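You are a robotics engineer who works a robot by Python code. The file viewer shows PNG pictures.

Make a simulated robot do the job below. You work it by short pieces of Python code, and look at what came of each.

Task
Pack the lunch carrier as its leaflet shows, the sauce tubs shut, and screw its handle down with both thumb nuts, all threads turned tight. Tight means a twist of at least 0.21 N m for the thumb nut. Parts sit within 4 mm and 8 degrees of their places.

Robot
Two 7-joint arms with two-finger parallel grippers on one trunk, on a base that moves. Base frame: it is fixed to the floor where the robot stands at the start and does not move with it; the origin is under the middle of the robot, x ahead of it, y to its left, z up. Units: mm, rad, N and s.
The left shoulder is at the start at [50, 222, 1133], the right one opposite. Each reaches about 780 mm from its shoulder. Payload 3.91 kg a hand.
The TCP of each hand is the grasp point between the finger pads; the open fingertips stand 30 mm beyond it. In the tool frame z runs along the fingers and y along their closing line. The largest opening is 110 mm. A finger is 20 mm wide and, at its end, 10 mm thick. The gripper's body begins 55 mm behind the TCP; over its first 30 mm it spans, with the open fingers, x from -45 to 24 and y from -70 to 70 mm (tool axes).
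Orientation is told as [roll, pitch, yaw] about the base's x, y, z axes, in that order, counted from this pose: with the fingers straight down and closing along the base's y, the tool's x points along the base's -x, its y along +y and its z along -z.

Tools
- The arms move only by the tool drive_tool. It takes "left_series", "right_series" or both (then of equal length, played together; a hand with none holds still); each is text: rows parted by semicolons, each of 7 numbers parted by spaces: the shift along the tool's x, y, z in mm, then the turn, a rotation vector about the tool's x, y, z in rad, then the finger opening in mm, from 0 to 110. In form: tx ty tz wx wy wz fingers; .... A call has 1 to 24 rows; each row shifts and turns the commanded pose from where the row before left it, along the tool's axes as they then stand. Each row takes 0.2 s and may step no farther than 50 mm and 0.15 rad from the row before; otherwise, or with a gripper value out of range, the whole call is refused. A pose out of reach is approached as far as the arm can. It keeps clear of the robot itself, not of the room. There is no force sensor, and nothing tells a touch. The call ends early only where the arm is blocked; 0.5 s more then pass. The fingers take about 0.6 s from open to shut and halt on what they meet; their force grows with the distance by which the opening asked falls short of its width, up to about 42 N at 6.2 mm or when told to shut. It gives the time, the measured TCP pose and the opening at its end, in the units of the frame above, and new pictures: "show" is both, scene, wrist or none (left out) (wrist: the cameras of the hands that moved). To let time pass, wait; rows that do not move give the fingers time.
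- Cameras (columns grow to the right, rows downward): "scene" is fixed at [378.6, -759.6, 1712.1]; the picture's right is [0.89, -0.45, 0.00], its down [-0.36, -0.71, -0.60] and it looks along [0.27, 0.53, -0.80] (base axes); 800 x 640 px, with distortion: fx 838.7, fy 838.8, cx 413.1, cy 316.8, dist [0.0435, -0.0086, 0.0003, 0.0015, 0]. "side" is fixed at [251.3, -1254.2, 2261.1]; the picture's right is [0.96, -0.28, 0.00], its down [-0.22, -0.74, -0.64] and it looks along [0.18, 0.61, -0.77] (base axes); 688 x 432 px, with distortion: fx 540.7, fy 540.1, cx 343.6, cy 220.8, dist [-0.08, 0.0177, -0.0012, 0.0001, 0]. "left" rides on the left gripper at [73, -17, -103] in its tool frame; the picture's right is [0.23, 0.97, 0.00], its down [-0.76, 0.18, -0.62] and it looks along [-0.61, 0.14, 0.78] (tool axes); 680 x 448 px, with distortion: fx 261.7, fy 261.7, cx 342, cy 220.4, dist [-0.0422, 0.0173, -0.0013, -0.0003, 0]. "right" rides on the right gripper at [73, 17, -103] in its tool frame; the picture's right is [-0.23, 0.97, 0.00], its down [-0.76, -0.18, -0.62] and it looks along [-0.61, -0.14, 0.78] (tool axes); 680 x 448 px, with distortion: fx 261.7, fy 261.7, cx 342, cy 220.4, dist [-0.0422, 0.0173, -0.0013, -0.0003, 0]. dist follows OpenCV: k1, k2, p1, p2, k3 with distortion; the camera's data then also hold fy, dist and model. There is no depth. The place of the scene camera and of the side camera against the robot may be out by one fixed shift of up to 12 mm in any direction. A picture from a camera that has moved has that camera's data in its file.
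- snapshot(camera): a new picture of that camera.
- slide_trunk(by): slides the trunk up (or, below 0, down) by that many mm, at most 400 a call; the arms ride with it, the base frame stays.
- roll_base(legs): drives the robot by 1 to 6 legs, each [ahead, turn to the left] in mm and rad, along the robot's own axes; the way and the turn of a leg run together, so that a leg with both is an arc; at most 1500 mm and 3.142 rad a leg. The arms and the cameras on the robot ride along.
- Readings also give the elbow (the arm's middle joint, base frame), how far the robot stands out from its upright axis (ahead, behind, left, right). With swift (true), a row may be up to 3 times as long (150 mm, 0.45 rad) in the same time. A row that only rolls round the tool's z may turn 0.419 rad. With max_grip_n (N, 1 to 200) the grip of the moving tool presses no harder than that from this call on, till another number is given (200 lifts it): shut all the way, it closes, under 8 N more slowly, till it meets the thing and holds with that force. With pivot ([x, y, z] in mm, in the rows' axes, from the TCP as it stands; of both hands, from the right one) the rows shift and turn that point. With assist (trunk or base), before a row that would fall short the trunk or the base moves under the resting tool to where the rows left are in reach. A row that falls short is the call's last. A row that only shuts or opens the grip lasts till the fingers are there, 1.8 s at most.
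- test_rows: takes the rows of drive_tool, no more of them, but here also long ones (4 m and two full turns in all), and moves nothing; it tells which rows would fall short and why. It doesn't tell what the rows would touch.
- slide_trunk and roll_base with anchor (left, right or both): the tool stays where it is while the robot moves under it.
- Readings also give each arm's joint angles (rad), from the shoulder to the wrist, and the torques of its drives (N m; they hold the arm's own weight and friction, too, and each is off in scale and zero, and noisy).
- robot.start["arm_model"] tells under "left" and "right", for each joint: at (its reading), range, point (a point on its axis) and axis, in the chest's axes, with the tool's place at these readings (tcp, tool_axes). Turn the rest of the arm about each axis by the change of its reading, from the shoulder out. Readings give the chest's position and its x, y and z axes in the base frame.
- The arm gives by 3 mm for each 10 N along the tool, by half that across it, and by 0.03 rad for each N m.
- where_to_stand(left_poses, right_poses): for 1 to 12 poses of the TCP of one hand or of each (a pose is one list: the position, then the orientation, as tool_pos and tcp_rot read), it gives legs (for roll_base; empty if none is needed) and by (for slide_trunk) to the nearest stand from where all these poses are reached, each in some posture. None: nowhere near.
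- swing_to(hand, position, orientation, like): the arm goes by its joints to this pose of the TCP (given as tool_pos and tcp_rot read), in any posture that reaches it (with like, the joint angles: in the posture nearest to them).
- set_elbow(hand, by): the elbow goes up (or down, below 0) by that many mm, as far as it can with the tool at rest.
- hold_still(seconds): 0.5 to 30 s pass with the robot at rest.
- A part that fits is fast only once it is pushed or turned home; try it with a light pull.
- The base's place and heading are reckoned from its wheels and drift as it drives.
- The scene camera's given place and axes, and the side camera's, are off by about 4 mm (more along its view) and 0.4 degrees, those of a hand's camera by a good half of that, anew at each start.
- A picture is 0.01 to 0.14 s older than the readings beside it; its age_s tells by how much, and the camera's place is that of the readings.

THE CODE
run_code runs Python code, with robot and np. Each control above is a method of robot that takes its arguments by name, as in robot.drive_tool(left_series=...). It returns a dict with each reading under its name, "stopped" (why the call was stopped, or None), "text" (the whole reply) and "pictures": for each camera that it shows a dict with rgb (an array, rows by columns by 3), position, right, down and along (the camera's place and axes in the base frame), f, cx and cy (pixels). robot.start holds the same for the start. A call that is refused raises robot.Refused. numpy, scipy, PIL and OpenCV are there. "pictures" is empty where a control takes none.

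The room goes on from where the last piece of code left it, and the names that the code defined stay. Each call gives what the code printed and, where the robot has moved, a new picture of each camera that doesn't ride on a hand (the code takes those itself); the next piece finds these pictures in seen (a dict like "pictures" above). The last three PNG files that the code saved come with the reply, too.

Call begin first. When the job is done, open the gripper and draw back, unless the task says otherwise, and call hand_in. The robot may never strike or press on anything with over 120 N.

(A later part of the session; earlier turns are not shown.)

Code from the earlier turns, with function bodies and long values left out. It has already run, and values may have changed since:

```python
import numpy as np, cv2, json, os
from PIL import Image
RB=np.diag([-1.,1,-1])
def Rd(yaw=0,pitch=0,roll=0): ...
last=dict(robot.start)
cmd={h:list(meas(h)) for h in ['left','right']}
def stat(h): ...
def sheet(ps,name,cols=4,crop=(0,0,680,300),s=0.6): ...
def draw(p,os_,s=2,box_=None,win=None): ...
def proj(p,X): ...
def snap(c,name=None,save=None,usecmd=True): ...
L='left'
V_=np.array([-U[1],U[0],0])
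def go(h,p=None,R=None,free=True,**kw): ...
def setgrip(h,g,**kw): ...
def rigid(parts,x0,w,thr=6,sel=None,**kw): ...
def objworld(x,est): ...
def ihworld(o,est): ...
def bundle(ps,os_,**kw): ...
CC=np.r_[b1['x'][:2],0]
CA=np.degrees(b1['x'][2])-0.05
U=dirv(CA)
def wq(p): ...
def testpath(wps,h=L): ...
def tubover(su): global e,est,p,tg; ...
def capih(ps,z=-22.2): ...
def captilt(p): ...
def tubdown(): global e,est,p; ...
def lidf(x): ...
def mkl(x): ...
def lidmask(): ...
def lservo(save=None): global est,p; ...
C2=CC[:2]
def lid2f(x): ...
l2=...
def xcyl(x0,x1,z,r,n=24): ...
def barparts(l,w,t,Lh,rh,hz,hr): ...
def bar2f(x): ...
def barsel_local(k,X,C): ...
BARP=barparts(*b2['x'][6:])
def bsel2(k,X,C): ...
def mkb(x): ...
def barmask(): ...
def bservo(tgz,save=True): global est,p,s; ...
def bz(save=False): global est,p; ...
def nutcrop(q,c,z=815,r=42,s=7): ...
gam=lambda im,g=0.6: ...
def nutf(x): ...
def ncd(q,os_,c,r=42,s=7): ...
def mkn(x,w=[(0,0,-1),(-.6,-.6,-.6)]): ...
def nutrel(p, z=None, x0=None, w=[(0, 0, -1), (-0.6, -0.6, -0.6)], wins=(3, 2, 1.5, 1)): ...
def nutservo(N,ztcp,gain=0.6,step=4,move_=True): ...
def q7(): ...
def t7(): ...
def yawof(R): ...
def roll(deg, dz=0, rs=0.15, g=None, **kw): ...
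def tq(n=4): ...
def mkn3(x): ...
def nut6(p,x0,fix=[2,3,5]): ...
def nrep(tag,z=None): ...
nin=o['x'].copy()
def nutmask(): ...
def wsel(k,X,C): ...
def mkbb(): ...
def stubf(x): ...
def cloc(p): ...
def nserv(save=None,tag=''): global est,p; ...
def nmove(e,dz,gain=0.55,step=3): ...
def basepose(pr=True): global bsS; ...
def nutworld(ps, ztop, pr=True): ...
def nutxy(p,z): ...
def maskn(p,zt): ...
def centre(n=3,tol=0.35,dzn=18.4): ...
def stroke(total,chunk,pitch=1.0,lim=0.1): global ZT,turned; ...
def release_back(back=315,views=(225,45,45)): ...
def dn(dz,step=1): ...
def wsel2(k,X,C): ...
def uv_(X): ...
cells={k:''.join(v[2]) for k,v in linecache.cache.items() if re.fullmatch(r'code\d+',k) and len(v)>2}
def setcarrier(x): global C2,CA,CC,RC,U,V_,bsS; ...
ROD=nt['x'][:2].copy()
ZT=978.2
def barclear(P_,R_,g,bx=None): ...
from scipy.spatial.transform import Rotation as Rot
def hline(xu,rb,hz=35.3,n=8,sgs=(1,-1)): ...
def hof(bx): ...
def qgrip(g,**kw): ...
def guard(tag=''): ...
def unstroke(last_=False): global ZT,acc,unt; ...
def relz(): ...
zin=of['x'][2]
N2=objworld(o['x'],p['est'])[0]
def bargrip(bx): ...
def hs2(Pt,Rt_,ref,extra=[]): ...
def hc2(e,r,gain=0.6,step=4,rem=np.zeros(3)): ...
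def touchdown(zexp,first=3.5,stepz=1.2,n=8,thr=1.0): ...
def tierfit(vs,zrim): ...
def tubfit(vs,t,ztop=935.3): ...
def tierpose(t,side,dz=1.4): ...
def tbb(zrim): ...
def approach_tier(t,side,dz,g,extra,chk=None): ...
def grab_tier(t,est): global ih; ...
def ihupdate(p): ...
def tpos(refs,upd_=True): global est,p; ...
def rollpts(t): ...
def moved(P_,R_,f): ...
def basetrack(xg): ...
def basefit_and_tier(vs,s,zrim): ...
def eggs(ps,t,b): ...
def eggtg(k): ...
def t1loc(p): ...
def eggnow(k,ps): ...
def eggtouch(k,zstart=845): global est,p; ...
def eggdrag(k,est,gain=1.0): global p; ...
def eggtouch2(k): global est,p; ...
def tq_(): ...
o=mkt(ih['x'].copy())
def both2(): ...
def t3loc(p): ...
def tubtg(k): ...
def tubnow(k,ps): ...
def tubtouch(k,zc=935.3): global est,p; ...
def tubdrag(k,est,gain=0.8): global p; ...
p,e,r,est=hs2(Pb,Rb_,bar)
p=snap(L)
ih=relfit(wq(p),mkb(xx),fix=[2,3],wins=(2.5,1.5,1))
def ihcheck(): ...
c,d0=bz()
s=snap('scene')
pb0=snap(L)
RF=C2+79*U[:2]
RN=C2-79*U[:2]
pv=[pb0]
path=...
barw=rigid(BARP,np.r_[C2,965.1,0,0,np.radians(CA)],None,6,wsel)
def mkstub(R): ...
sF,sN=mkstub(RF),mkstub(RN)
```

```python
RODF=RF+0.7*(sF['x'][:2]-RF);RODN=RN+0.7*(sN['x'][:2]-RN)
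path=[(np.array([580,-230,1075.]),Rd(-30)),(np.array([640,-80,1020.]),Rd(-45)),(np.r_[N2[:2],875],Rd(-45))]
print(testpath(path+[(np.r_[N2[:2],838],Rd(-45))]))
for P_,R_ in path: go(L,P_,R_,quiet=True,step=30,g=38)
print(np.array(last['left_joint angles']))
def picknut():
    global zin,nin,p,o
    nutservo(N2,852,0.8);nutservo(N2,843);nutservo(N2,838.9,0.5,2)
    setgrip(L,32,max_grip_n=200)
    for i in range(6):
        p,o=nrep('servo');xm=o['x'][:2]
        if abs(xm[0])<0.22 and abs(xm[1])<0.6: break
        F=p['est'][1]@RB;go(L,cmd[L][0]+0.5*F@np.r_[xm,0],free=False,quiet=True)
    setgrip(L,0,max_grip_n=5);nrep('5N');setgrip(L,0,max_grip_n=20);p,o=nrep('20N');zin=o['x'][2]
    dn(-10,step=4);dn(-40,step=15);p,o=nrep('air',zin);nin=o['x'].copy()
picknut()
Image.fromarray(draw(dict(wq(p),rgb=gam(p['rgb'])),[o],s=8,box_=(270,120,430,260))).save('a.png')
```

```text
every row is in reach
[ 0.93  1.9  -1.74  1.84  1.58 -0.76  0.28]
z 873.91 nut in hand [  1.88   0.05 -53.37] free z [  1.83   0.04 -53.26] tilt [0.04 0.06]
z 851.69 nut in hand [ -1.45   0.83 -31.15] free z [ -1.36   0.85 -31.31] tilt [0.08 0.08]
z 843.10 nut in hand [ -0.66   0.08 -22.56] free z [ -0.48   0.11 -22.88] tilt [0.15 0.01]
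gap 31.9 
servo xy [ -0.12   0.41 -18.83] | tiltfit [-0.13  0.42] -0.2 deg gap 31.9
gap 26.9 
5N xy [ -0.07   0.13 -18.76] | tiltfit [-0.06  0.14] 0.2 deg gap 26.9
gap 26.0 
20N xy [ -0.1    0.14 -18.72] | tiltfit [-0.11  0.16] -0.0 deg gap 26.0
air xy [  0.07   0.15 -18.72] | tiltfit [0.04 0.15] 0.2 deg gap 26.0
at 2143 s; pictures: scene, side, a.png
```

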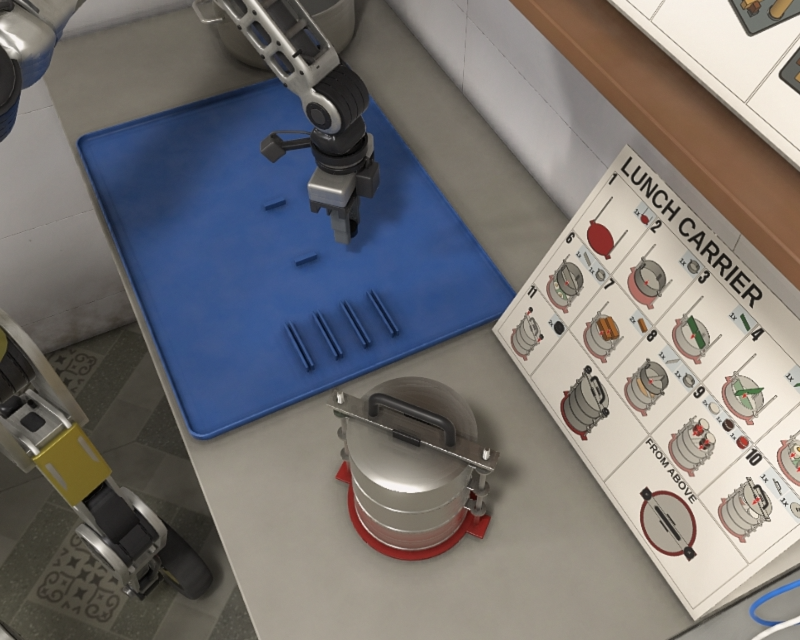

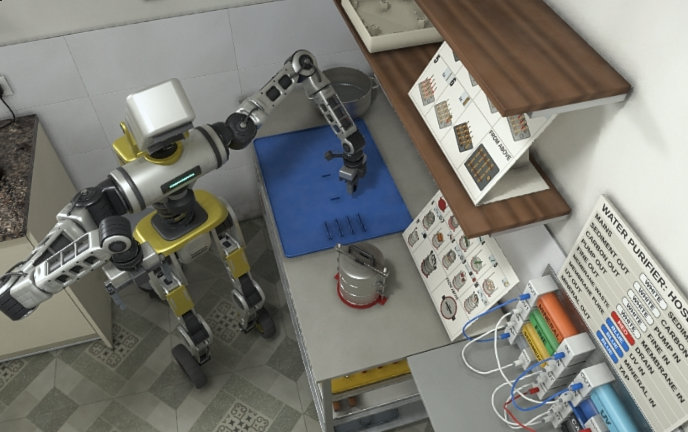

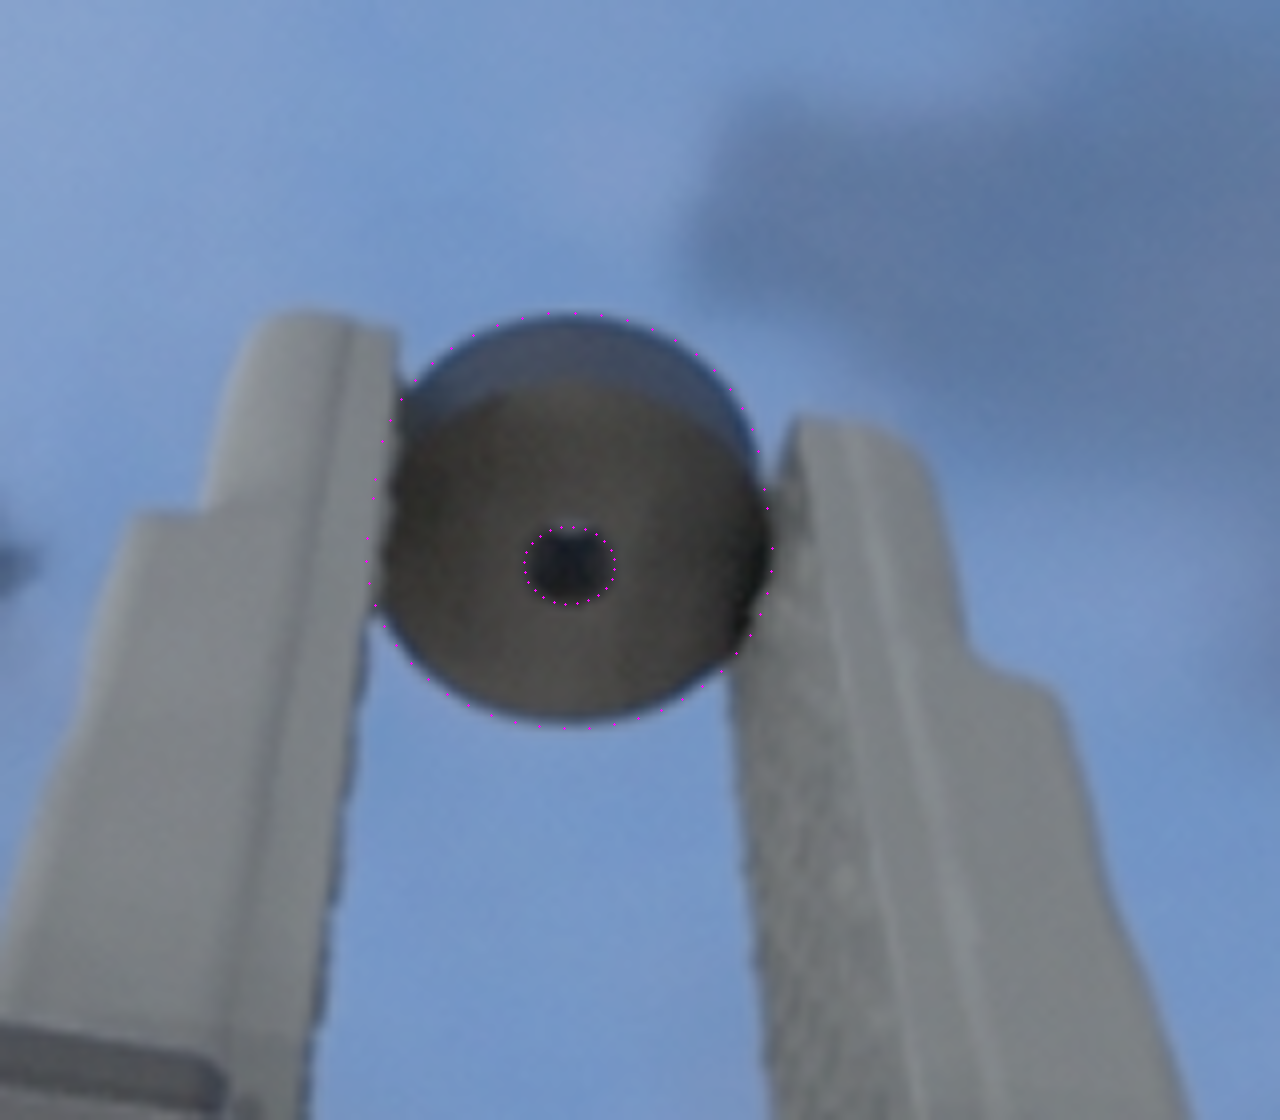

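```python
ROD=RODF.copy()
for R_ in (RODF,RODN):
    print([(dy,barclear(np.r_[R_,998.0],Rd(CA+dy),34)) for dy in (-55,-45,0,45,55)])
path=[(np.array([640,-80,1020.]),Rd(-45)),(np.array([620,-250,1075.]),Rd(-30)),(np.r_[ROD,1075],Rd(CA+45)),(np.r_[ROD,1046],Rd(CA+45))]
print(testpath(path+[(np.r_[ROD,998],Rd(CA+45)),(np.r_[ROD,998],Rd(CA-45))]))
for P_,R_ in path: go(L,P_,R_,quiet=True,free=False,step=30 if P_[2]!=1046 else 12)
stat(L)
e,z=nserv();nmove(e,z-995,0.8,8)
e,z=nserv();nmove(e,z-986,0.6,4)
e,z=nserv();nmove(e,z-982.5,0.5,2)
e,z=nserv('a.png');print(tq(4))
s=snap('scene');u=proj(s,np.r_[ROD,985])[0].astype(int)
Image.fromarray(cv2.resize(s['rgb'][u[1]-45:u[1]+45,u[0]-45:u[0]+45],None,fx=10,fy=10,interpolation=cv2.INTER_CUBIC)).save('b.png')
```

```text
[(-55, (np.float64(6.7), np.float64(3.8))), (-45, (np.float64(12.0), np.float64(3.8))), (0, (np.float64(23.7), np.float64(6.4))), (45, (np.float64(12.7), np.float64(3.8))), (55, (np.float64(7.6), np.float64(3.8)))]
[(-55, (np.float64(6.5), np.float64(3.9))), (-45, (np.float64(11.5), np.float64(3.9))), (0, (np.float64(22.3), np.float64(6.9))), (45, (np.float64(11.2), np.float64(3.9))), (55, (np.float64(6.2), np.float64(3.9)))]
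every row is in reach
left t=2149 pos [ 616.5 -455.  1045. ] rpy [-0.11 -0.46 -5.44] gap 26.0 err [ 0.92  0.23 -1.  ] rerr [-0.16 -0.44  0.45] q [ 1.31  0.72 -1.04  1.12  1.23 -1.79  1.36] 
 nut bottom z 1011.30 err [0.53 0.48] vis-cmd [ 0.19  0.37 -0.98] enc-cmd z -0.61 tilt [ 0.45 -0.06] inhand [0.16 0.25] t7 -0.2
 nut bottom z 994.65 err [ 0.29 -0.39] vis-cmd [ 0.42 -0.14 -1.32] enc-cmd z -0.91 tilt [ 0.36 -0.03] inhand [0.09 0.2 ] t7 -0.12
 nut bottom z 986.32 err [0.18 0.6 ] vis-cmd [ 0.47  0.66 -1.01] enc-cmd z 0.22 tilt [ 0.4 -0.1] inhand [0.05 0.2 ] t7 -0.14
 nut bottom z 982.22 err [-0.17 -0.11] vis-cmd [ 0.22  0.24 -1.29] enc-cmd z -0.81 tilt [ 0.37 -0.09] inhand [-0.02  0.15] t7 -0.13
[14.21  2.    6.11  0.89 -0.15 -0.03 -0.14]
at 2154 s; pictures: scene, side, a.png, b.png
```

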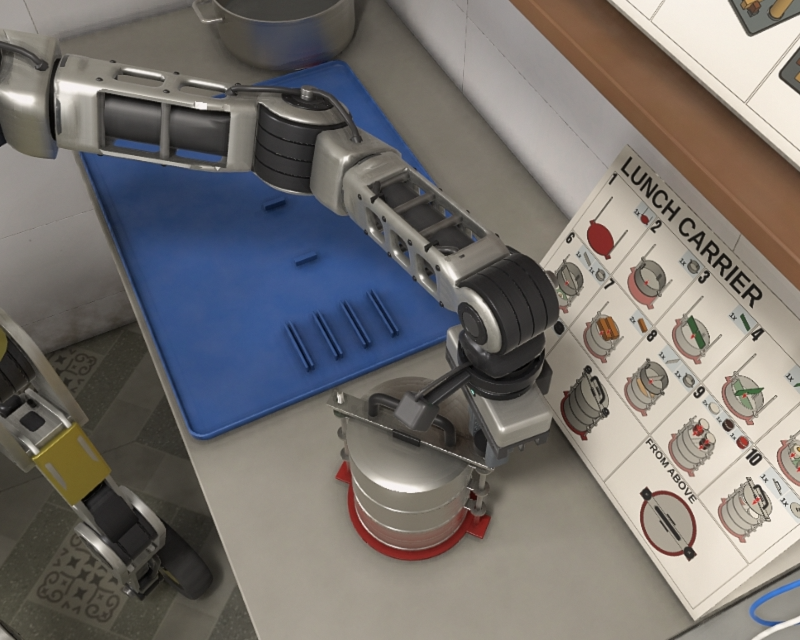

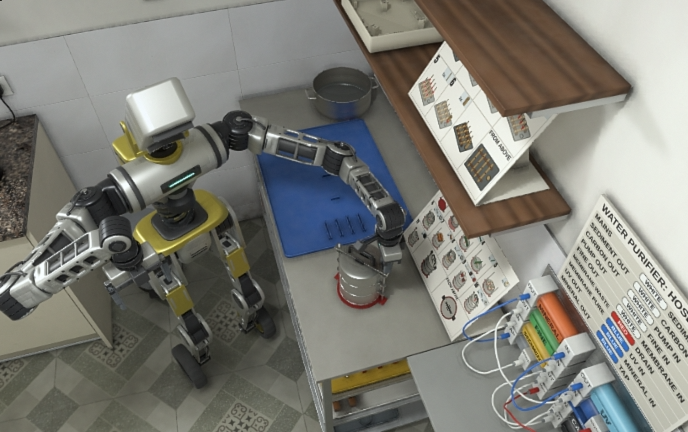

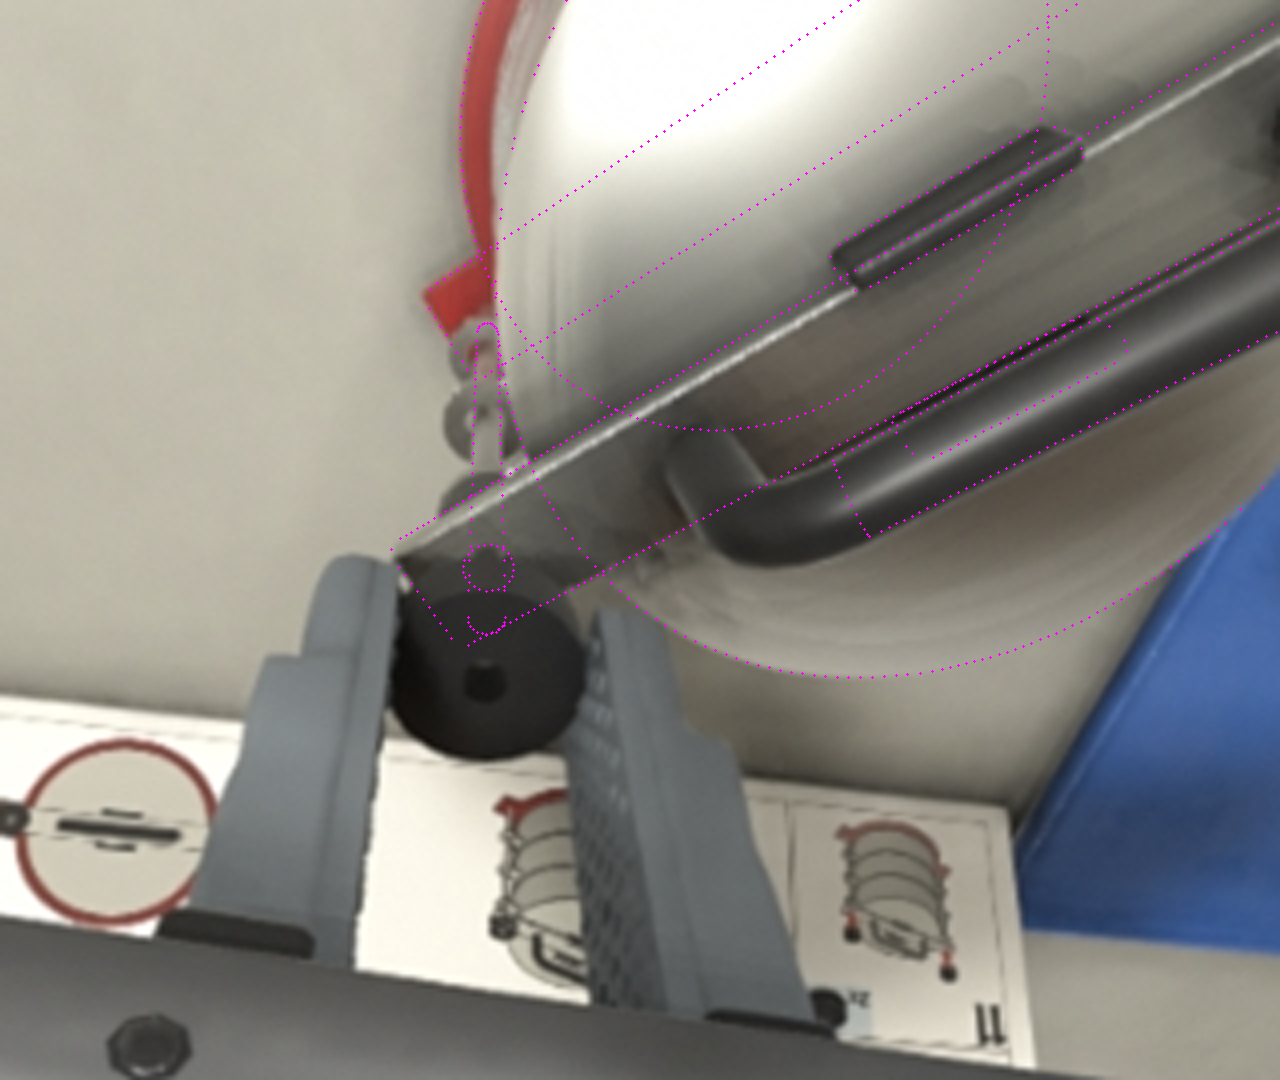

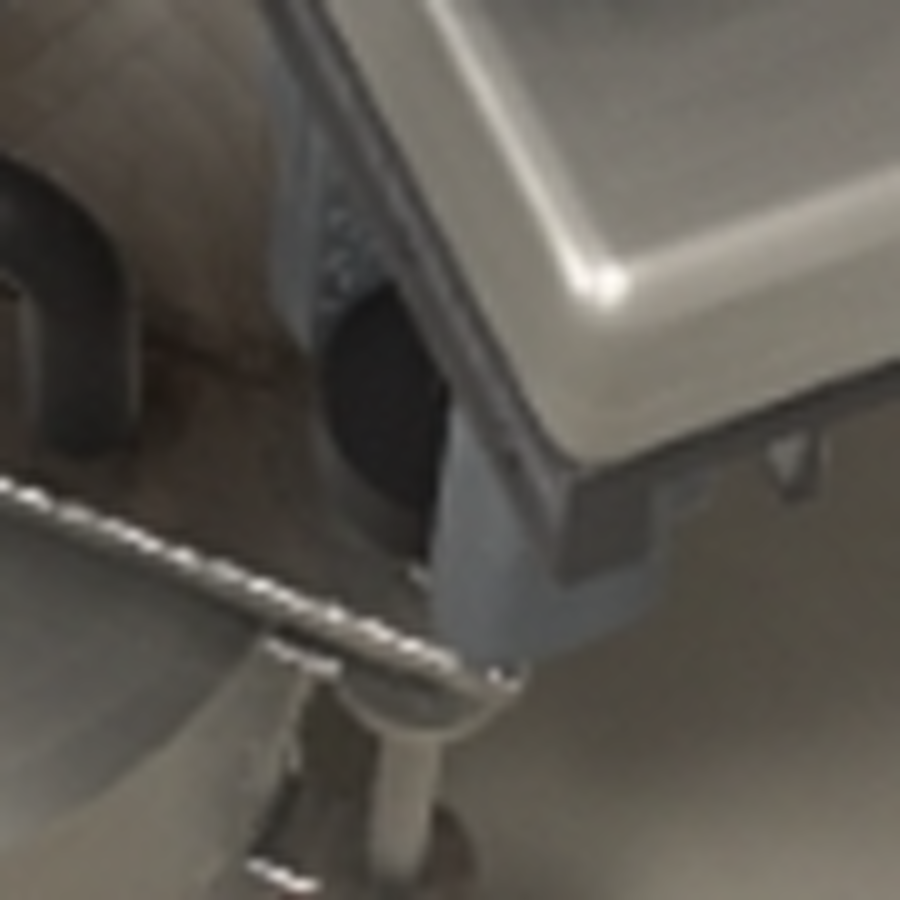

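```python
def level(gain=0.8):
    zt=est[1][:,2];rv=np.cross(zt,[0,0,-1]);Rn=Rot.from_rotvec(rv*gain).as_matrix()
    piv=cmd[L][0]+cmd[L][1][:,2]*26
    go(L,piv+Rn@(cmd[L][0]-piv),Rn@cmd[L][1],free=False,quiet=True)
level();e,z=nserv();
if np.abs(e).max()>0.3: nmove(e,0.3,0.5,1);e,z=nserv()
def slideon():
    global e,z
    z0=z;c0=cmd[L][0][2];log=[]
    for i in range(15):
        nmove(e*(z>979.5),1.0,gain=0.3,step=1)
        e,z=nserv(tag='%2d'%i);lag=(z-z0)-(cmd[L][0][2]-c0);log.append((z,lag,np.array(last['left_joint torques'])))
        if lag>1.3: break
    for a in log[-5:]: print('%.2f lag %.2f'%a[:2],a[2])
    print(guard())
slideon()
```

```text
nut bottom z 982.43 err [0.07 0.36] vis-cmd [ 0.55  0.62 -1.08] enc-cmd z -0.64 tilt [-0.01  0.12] inhand [-0.02  0.18] t7 -0.19
 nut bottom z 982.71 err [-0.16  0.16] vis-cmd [ 0.36  0.6  -0.5 ] enc-cmd z -0.31 tilt [-0.02  0.12] inhand [-0.05  0.14] t7 -0.14
 0 nut bottom z 981.65 err [0.02 0.23] vis-cmd [ 0.52  0.71 -0.56] enc-cmd z 0.32 tilt [-0.06  0.13] inhand [-0.01  0.16] t7 -0.16
 1 nut bottom z 980.72 err [-0.03  0.27] vis-cmd [ 0.5   0.83 -0.49] enc-cmd z -0.30 tilt [-0.11  0.12] inhand [0.05 0.15] t7 -0.13
 2 nut bottom z 979.54 err [-0.07  0.17] vis-cmd [ 0.41  0.78 -0.67] enc-cmd z -0.39 tilt [-0.05  0.17] inhand [0.07 0.2 ] t7 -0.14
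 3 nut bottom z 978.39 err [-0.01  0.25] vis-cmd [ 0.48  0.92 -0.82] enc-cmd z -0.29 tilt [-0.08  0.16] inhand [0.04 0.21] t7 -0.14
 4 nut bottom z 977.36 err [0.04 0.38] vis-cmd [ 0.52  1.09 -0.85] enc-cmd z -0.28 tilt [-0.07  0.09] inhand [0.06 0.19] t7 -0.18
 5 nut bottom z 976.20 err [0.06 0.32] vis-cmd [ 0.54  1.02 -1.01] enc-cmd z -0.26 tilt [-0.07  0.11] inhand [0.06 0.19] t7 -0.19
 6 nut bottom z 975.09 err [0.06 0.24] vis-cmd [ 0.54  0.94 -1.12] enc-cmd z -0.74 tilt [-0.07  0.12] inhand [0.05 0.19] t7 -0.2
 7 nut bottom z 973.82 err [0.1  0.25] vis-cmd [ 0.59  0.94 -1.39] enc-cmd z -0.86 tilt [-0.09  0.12] inhand [0.1  0.23] t7 -0.13
 8 nut bottom z 973.33 err [-0.04  0.2 ] vis-cmd [ 0.45  0.91 -0.88] enc-cmd z -0.53 tilt [-0.08  0.08] inhand [0.13 0.22] t7 -0.14
 9 nut bottom z 972.17 err [0.01 0.16] vis-cmd [ 0.46  0.85 -1.04] enc-cmd z 0.17 tilt [-0.02  0.14] inhand [0.11 0.17] t7 -0.18
10 nut bottom z 971.09 err [-0.09  0.05] vis-cmd [ 0.37  0.72 -1.12] enc-cmd z -0.47 tilt [-0.04  0.15] inhand [0.04 0.19] t7 -0.17
11 nut bottom z 970.06 err [-0.11  0.07] vis-cmd [ 0.35  0.76 -1.15] enc-cmd z -0.51 tilt [-0.04  0.13] inhand [0.04 0.08] t7 -0.18
12 nut bottom z 969.79 err [-0.11  0.04] vis-cmd [ 0.35  0.72 -0.41] enc-cmd z 0.08 tilt [-0.04  0.14] inhand [0.02 0.18] t7 -0.15
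13 nut bottom z 968.87 err [-0.33  0.1 ] vis-cmd [ 0.12  0.77 -0.34] enc-cmd z 0.12 tilt [-0.02  0.16] inhand [-0.2   0.18] t7 -0.12
14 nut bottom z 968.88 err [-0.36  0.08] vis-cmd [0.1  0.74 0.67] enc-cmd z 0.73 tilt [-0.04  0.17] inhand [-0.2   0.24] t7 -0.19
971.09 lag -0.62 [13.78  1.48  6.06  0.67 -0.22  0.06 -0.17]
970.06 lag -0.65 [13.5   1.69  6.03  0.78 -0.21  0.03 -0.18]
969.79 lag 0.09 [14.18  2.08  6.02  0.69 -0.21 -0.02 -0.15]
968.87 lag 0.16 [14.13  1.79  5.96  0.57 -0.32 -0.09 -0.12]
968.88 lag 1.17 [12.75  1.75  4.93  0.68 -0.39  0.36 -0.19]
[ 0.09 -0.09 -0.01]
at 2162 s; pictures: scene, side
```

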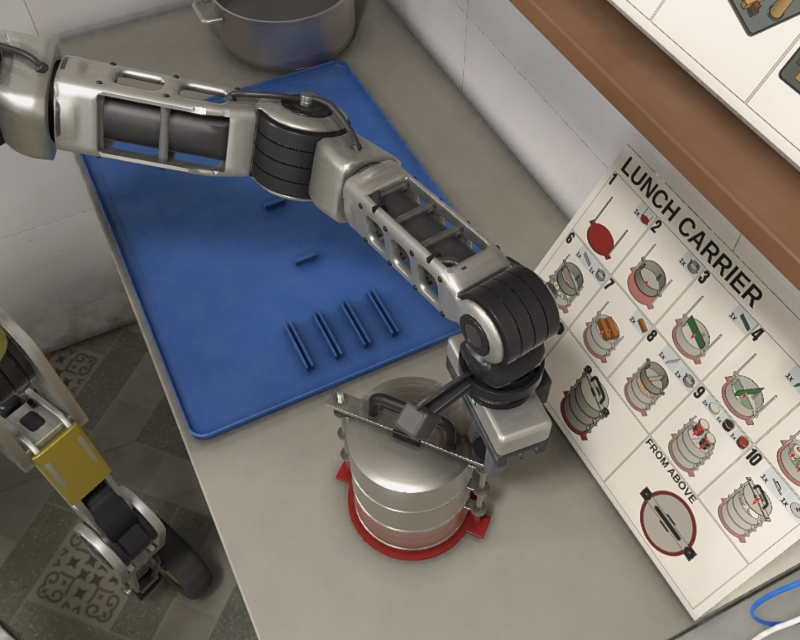

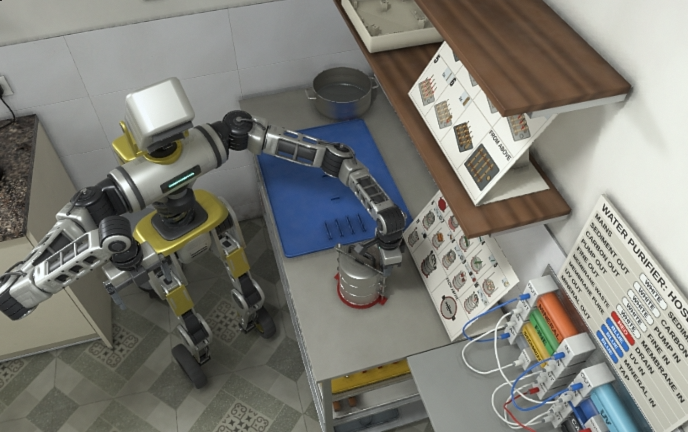

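```python
ZT=983.9;SEAT=979.1;turned={'F':0,'N':0};cur='F'
def turn(degs,lim=0.12,rs=0.12):
    global ZT
    T=[]
    for d in degs:
        roll(d,rs=rs);turned[cur]+=d;ZT-=1.25*d/360;t=t7();T.append(t)
        if t<-0.165-lim:
            t=tq(3)[6];T.append(round(t,3))
            if t<-0.165-lim*0.8: return T,True
    return T,False
print(turn((10,35,45)),guard(),last['left_finger_gap'],np.array(last['left_joint torques']))
e,z=nserv(tag='after 90')
dn(-0.9);qgrip(34,max_grip_n=200)
pf=[snap(L)];roll(-45,rs=0.25);pf.append(snap(L));roll(-45,rs=0.25);pf.append(snap(L));print(guard())
o2=nutworld(pf,ZT);print('expected',ZT,yawof(cmd[L][1])-CA)
sheet([ncd(q,[o2],np.r_[ROD,980],r=45,s=7) for q in pf],'a.png',cols=3,s=1)
```

```text
([-0.19, -0.18, -0.23], False) [ 0.04 -0.08 -0.04] 25.3 [12.24  2.03  4.97  0.51  0.09 -0.19 -0.23]
after 90 nut bottom z 968.56 err [-0.41  0.14] vis-cmd [-0.07  1.17  0.35] enc-cmd z 0.88 tilt [ 0.04 -0.05] inhand [0.02 0.2 ] t7 -0.23
[ 0.07 -0.07 -0.03]
   free nut top [ -0.12   0.28 983.23] -> gap to seat 3.08
expected 983.5875 45.00009793199202
at 2169 s; pictures: scene, side, a.png
```

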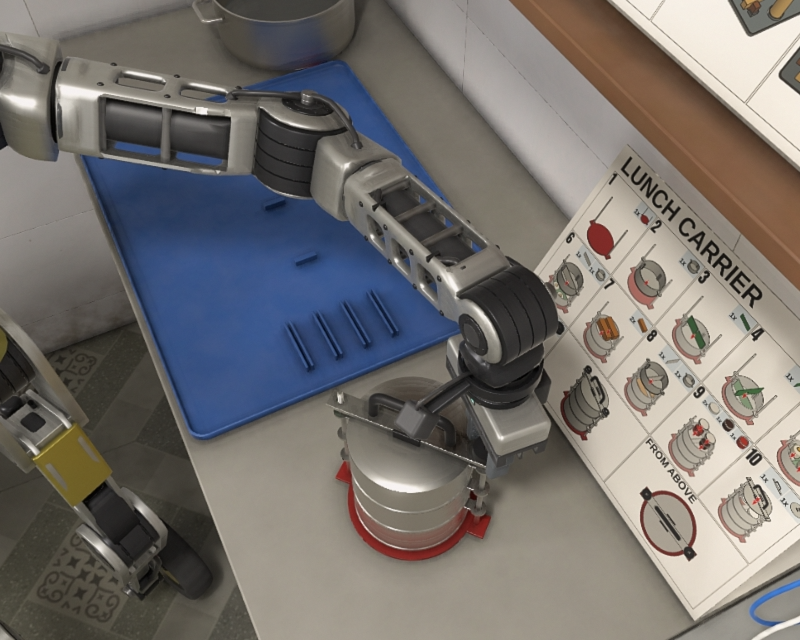

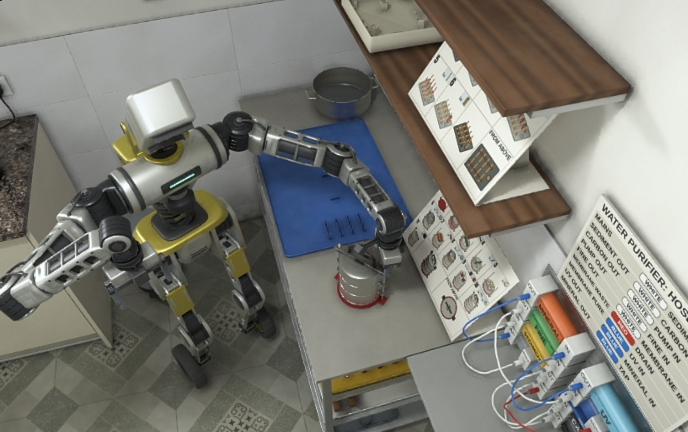

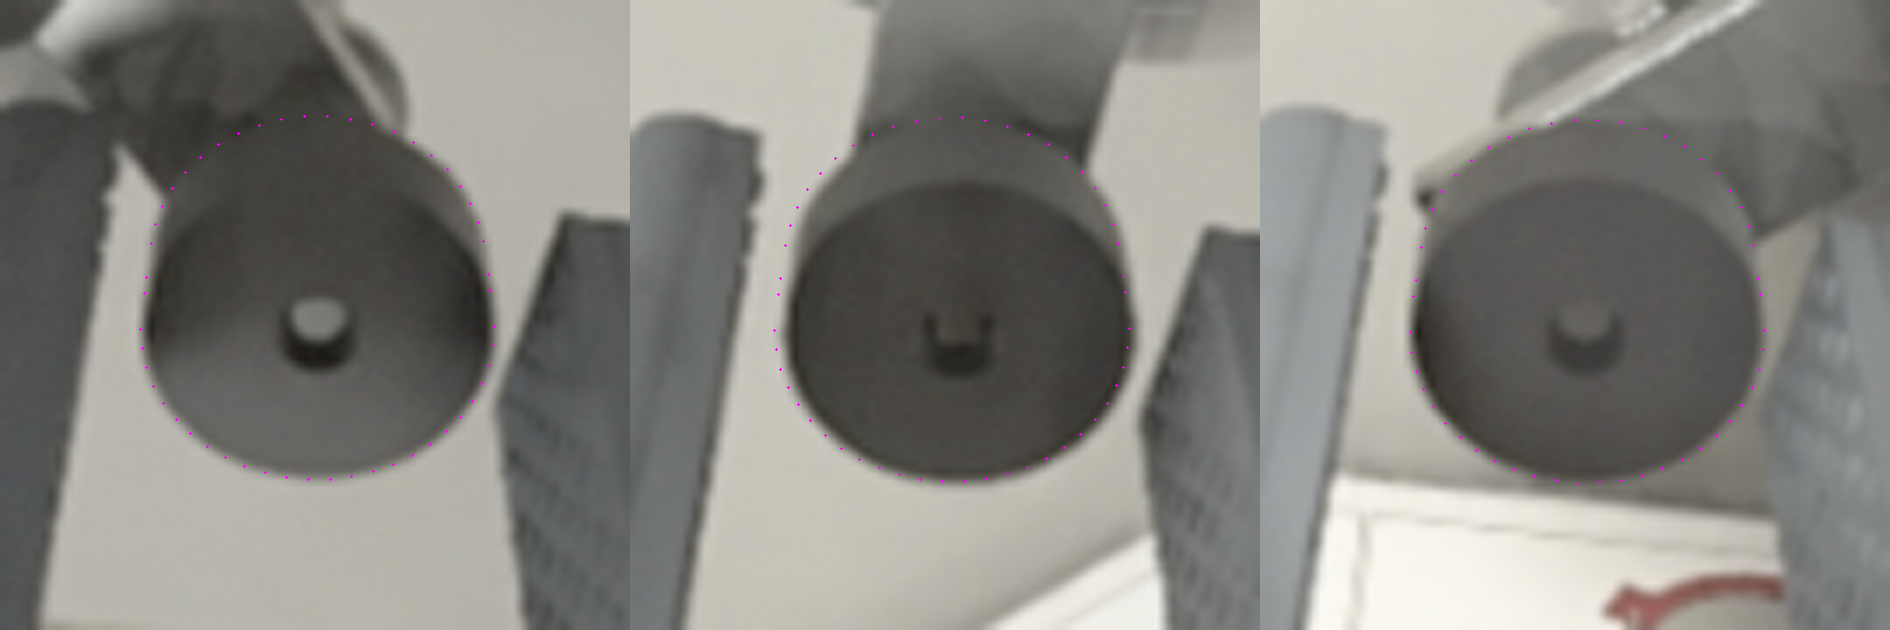

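```python
def endpatch(s,sg):
    u=proj(s,CC+sg*80*U-9*V_+[0,0,964])[0].astype(int);return u
def gray(s,u,r): return cv2.GaussianBlur(cv2.resize(cv2.cvtColor(np.ascontiguousarray(s['rgb'][u[1]-r:u[1]+r,u[0]-r:u[0]+r]),cv2.COLOR_RGB2GRAY).astype(np.float32),None,fx=8,fy=8,interpolation=cv2.INTER_CUBIC),(0,0),4)
sref=snap('scene')
def endshift(sg,s=None):
    s=s or snap('scene');u=endpatch(s,sg);M=cv2.matchTemplate(gray(s,u,11),gray(sref,u,7),cv2.TM_CCOEFF_NORMED);_,mx,_,loc=cv2.minMaxLoc(M)
    return np.round((np.array(loc)-32)/8,2),round(mx,2)
acc=0
def tstroke(pre=0,lim=0.12,force=12,degs=(10,35,45)):
    global acc
    assert abs(yawof(cmd[L][1])-CA-45)<3
    g=qgrip(0,max_grip_n=force)
    if pre: dn(pre)
    t0=turned[cur];T,hit=turn(degs,lim);g2=last['left_finger_gap'];d=guard('turn');dd=turned[cur]-t0
    acc+=1.25*dd/360
    if pre:
        up=max(pre-acc,0);acc=max(acc-pre,0)
        if up>0.15: dn(-up)
    qgrip(34,max_grip_n=200)
    roll(-dd,rs=0.25);guard('back')
    if acc>0.55: dn(acc);acc=0
    print(cur,turned[cur],'gap',g,g2,'t7',T,'base',d,'end',endshift(-1 if cur=='F' else 1),'ZT %.2f'%ZT)
    return hit
ZT=983.4
centre(n=2)
for i in range(3): assert not tstroke(pre=0.7)
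def nutmeasure():
    pf=[snap(L)];roll(45,rs=0.25);pf.append(snap(L));roll(45,rs=0.25);pf.append(snap(L));roll(-90,rs=0.25)
    o2=nutworld(pf,ZT,pr=False);print('nut top %.2f expected %.2f'%(o2['x'][2],ZT),o2['x'][:2]-ROD,guard())
    sheet([ncd(q,[o2],np.r_[ROD,980],r=45,s=7) for q in pf],'a.png',cols=3,s=1);return o2
o2=nutmeasure()
```

```text
nut in hand [-0.14  0.36] -18.71
   nut in hand [-0.33  0.23] -18.53
F 180 gap 25.6 25.6 t7 [-0.24, -0.24, -0.21] base [ 0.06 -0.02 -0.03] end (array([0., 0.]), 1.0) ZT 983.09
F 270 gap 25.6 25.6 t7 [-0.23, -0.2, -0.16] base [ 0.04  0.01 -0.03] end (array([-0.12,  0.  ]), 0.99) ZT 982.77
F 360 gap 25.5 25.6 t7 [-0.2, -0.18, -0.19] base [ 0.03  0.04 -0.04] end (array([-0.12,  0.  ]), 0.99) ZT 982.46
nut top 982.55 expected 982.46 [-0.48 -0.03] [ 0.02  0.03 -0.04]
at 2198 s; pictures: scene, side, a.png
```

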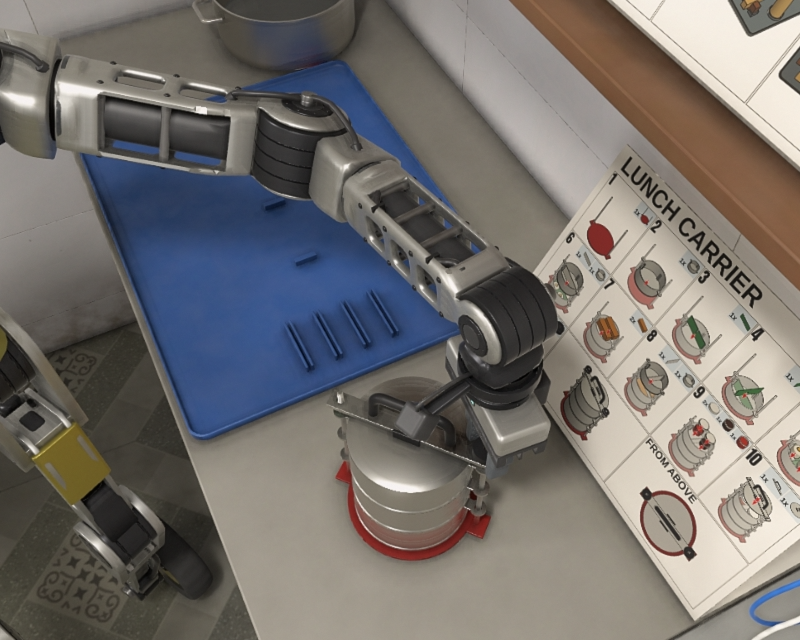

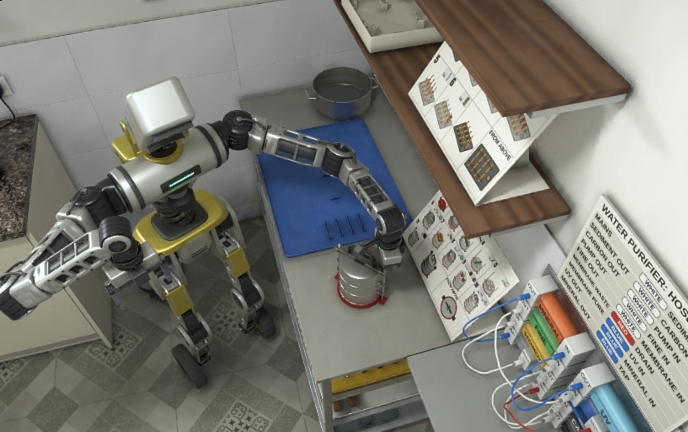

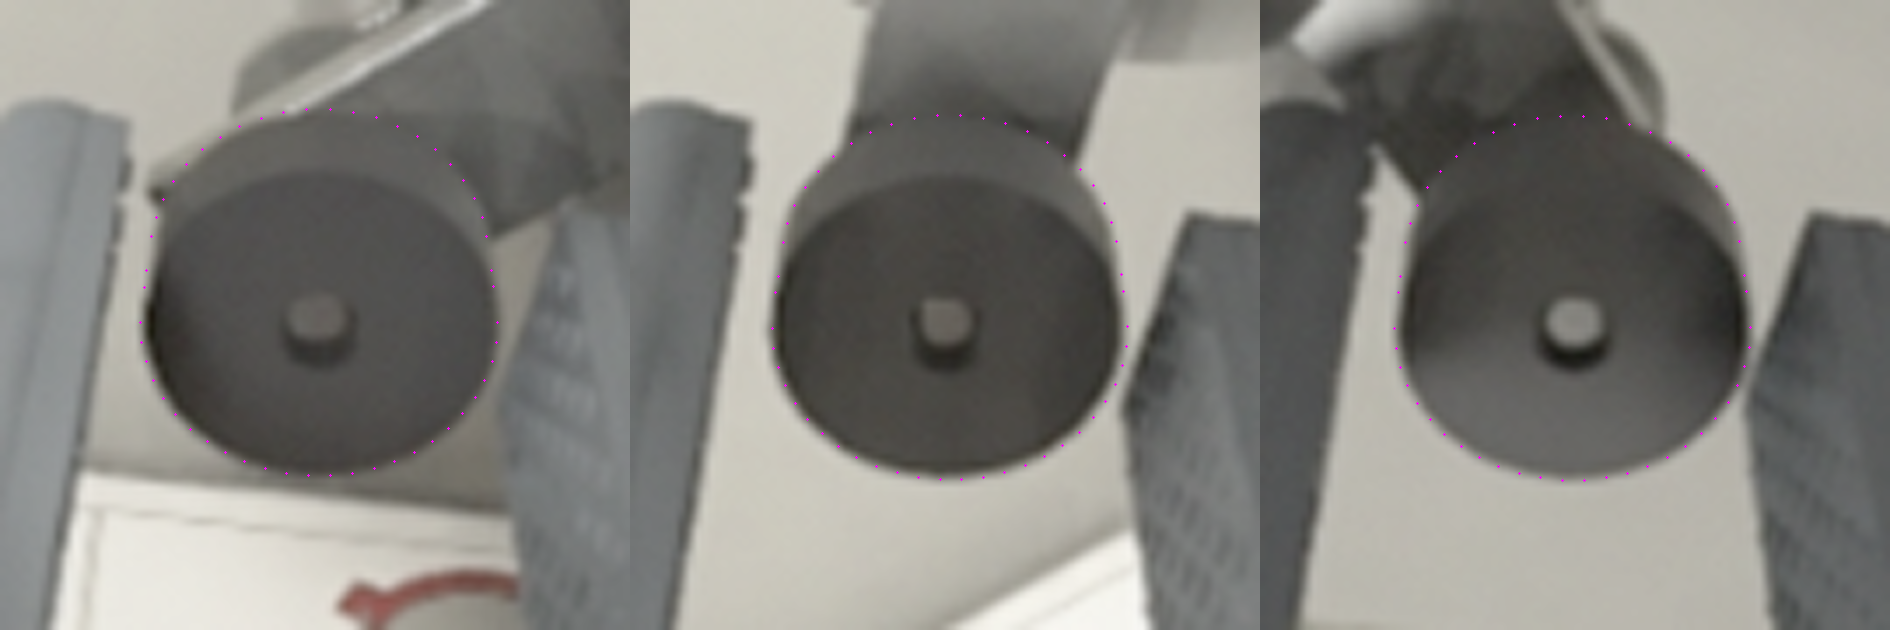

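```python
centre(n=1)
for i in range(4): assert not tstroke()
centre(n=1)
for i in range(4):
    assert not tstroke()
    assert np.abs(endshift(-1)[0]).max()<0.7
o2=nutmeasure()
```

```text
nut in hand [0.06 0.09] -18.12
F 450 gap 25.5 25.5 t7 [-0.16, -0.19, -0.19] base [ 0.06  0.04 -0.04] end (array([0., 0.]), 1.0) ZT 982.15
F 540 gap 25.6 25.6 t7 [-0.19, -0.21, -0.23] base [ 0.04  0.06 -0.06] end (array([0., 0.]), 0.99) ZT 981.84
F 630 gap 25.6 25.6 t7 [-0.22, -0.07, -0.2] base [ 0.07  0.03 -0.07] end (array([0., 0.]), 0.99) ZT 981.52
F 720 gap 25.5 25.5 t7 [-0.1, -0.19, -0.21] base [ 0.12  0.02 -0.04] end (array([0., 0.]), 1.0) ZT 981.21
   nut in hand [ 0.14 -0.28] -18.09
F 810 gap 25.9 25.5 t7 [-0.18, -0.21, -0.21] base [ 0.11 -0.   -0.02] end (array([0., 0.]), 0.99) ZT 980.90
F 900 gap 25.4 25.4 t7 [-0.22, -0.2, -0.05] base [ 0.15  0.05 -0.02] end (array([ 0.  , -0.12]), 0.99) ZT 980.59
F 990 gap 25.8 25.8 t7 [-0.26, -0.18, -0.24] base [0.13 0.05 0.04] end (array([ 0.  , -0.12]), 0.99) ZT 980.27
F 1080 gap 25.6 25.4 t7 [-0.22, -0.22, -0.2] base [ 0.16  0.08 -0.03] end (array([ 0.  , -0.12]), 0.99) ZT 979.96
nut top 980.22 expected 979.96 [-0.2  -0.02] [ 0.18  0.09 -0.04]
at 2267 s; pictures: scene, side, a.png
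```

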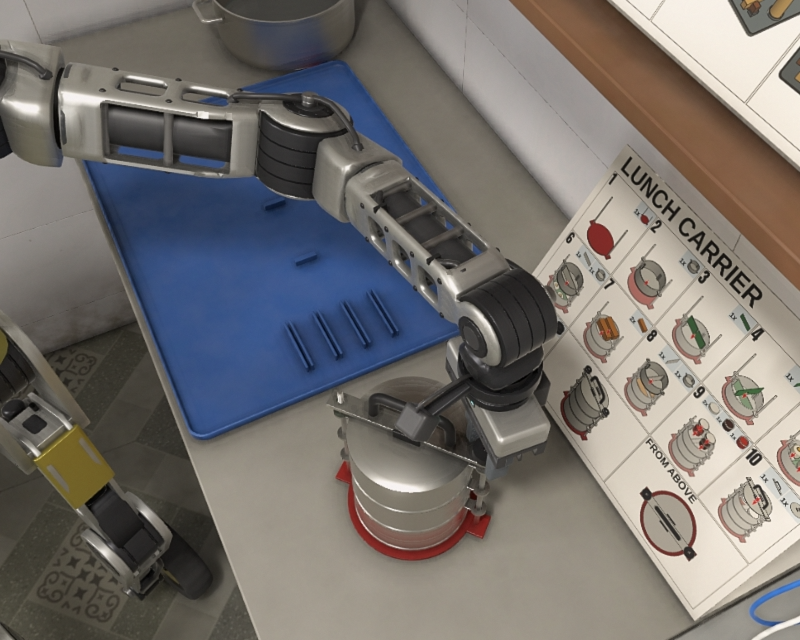

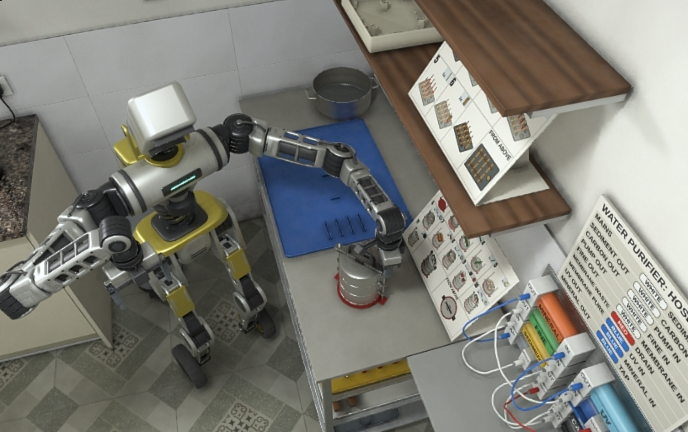

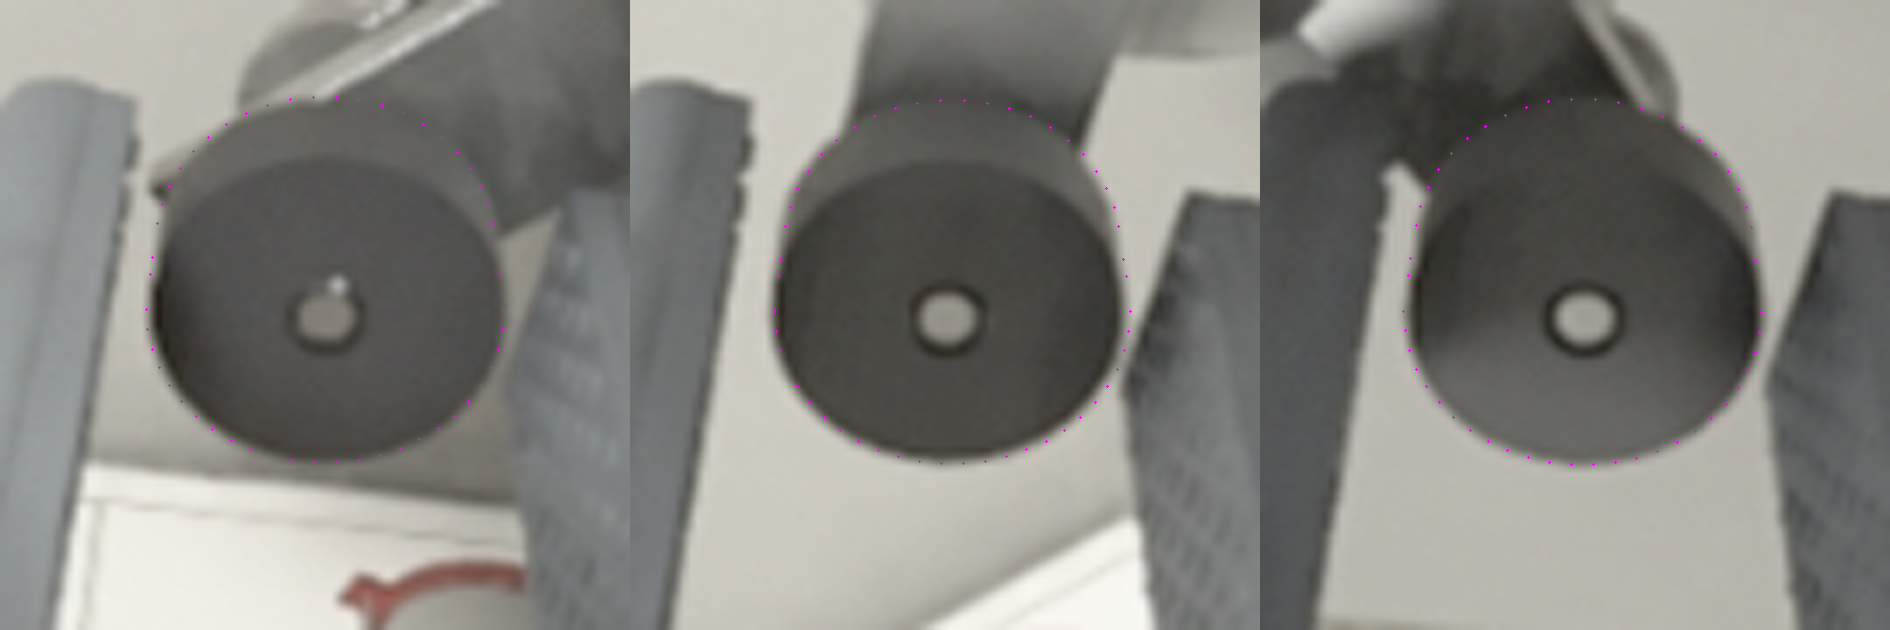

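```python
ZT=980.1
for i in range(2):
    assert not tstroke()
    if np.abs(endshift(-1)[0]).max()>0.3: break
ZTs={'F':ZT}
roll(45,rs=0.25);dn(-20,step=5);dn(-55,step=15);print(guard(),endshift(-1))
N2=np.array([694,108.3,820.54])
path=[(np.array([620,-250,1075.]),Rd(-50)),(np.array([660,-60,1010.]),Rd(-45)),(np.r_[N2[:2],885],Rd(-45))]
print(testpath(path+[(np.r_[N2[:2],838],Rd(-45))]))
for P_,R_ in path: go(L,P_,R_,quiet=True,step=30,g=38);print(np.array(last['left_joint angles']))
p=snap(L);F=p['est'][1]@RB;x0=F.T@(N2-p['est'][0]);o=nutrel(p,x0[2],x0,wins=(6,4,3,2,1.5,1));N2=objworld(o['x'],p['est'])[0];print(N2)
Image.fromarray(draw(dict(wq(p),rgb=gam(p['rgb'])),[o],s=6,box_=(260,60,440,260))).save('a.png')
```

```text
F 1170 gap 25.6 25.6 t7 [-0.21, -0.17, -0.06] base [ 0.17  0.12 -0.01] end (array([ 0.  , -0.12]), 0.99) ZT 979.79
F 1260 gap 25.6 25.6 t7 [-0.22, -0.21, -0.16] base [ 0.22  0.11 -0.01] end (array([ 0.  , -0.12]), 0.99) ZT 979.48
[ 0.19  0.1  -0.02] (array([ 0.  , -0.12]), 0.99)
every row is in reach
[ 1.2   1.48 -1.04  1.88  1.58 -1.73  0.67]
[ 1.11  2.07 -1.41  1.97  1.68 -1.25  0.27]
[ 1.22  2.12 -2.03  1.57  1.81 -0.82 -0.32]
[695.81 107.54 820.54]
at 2293 s; pictures: scene, side, a.png
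```

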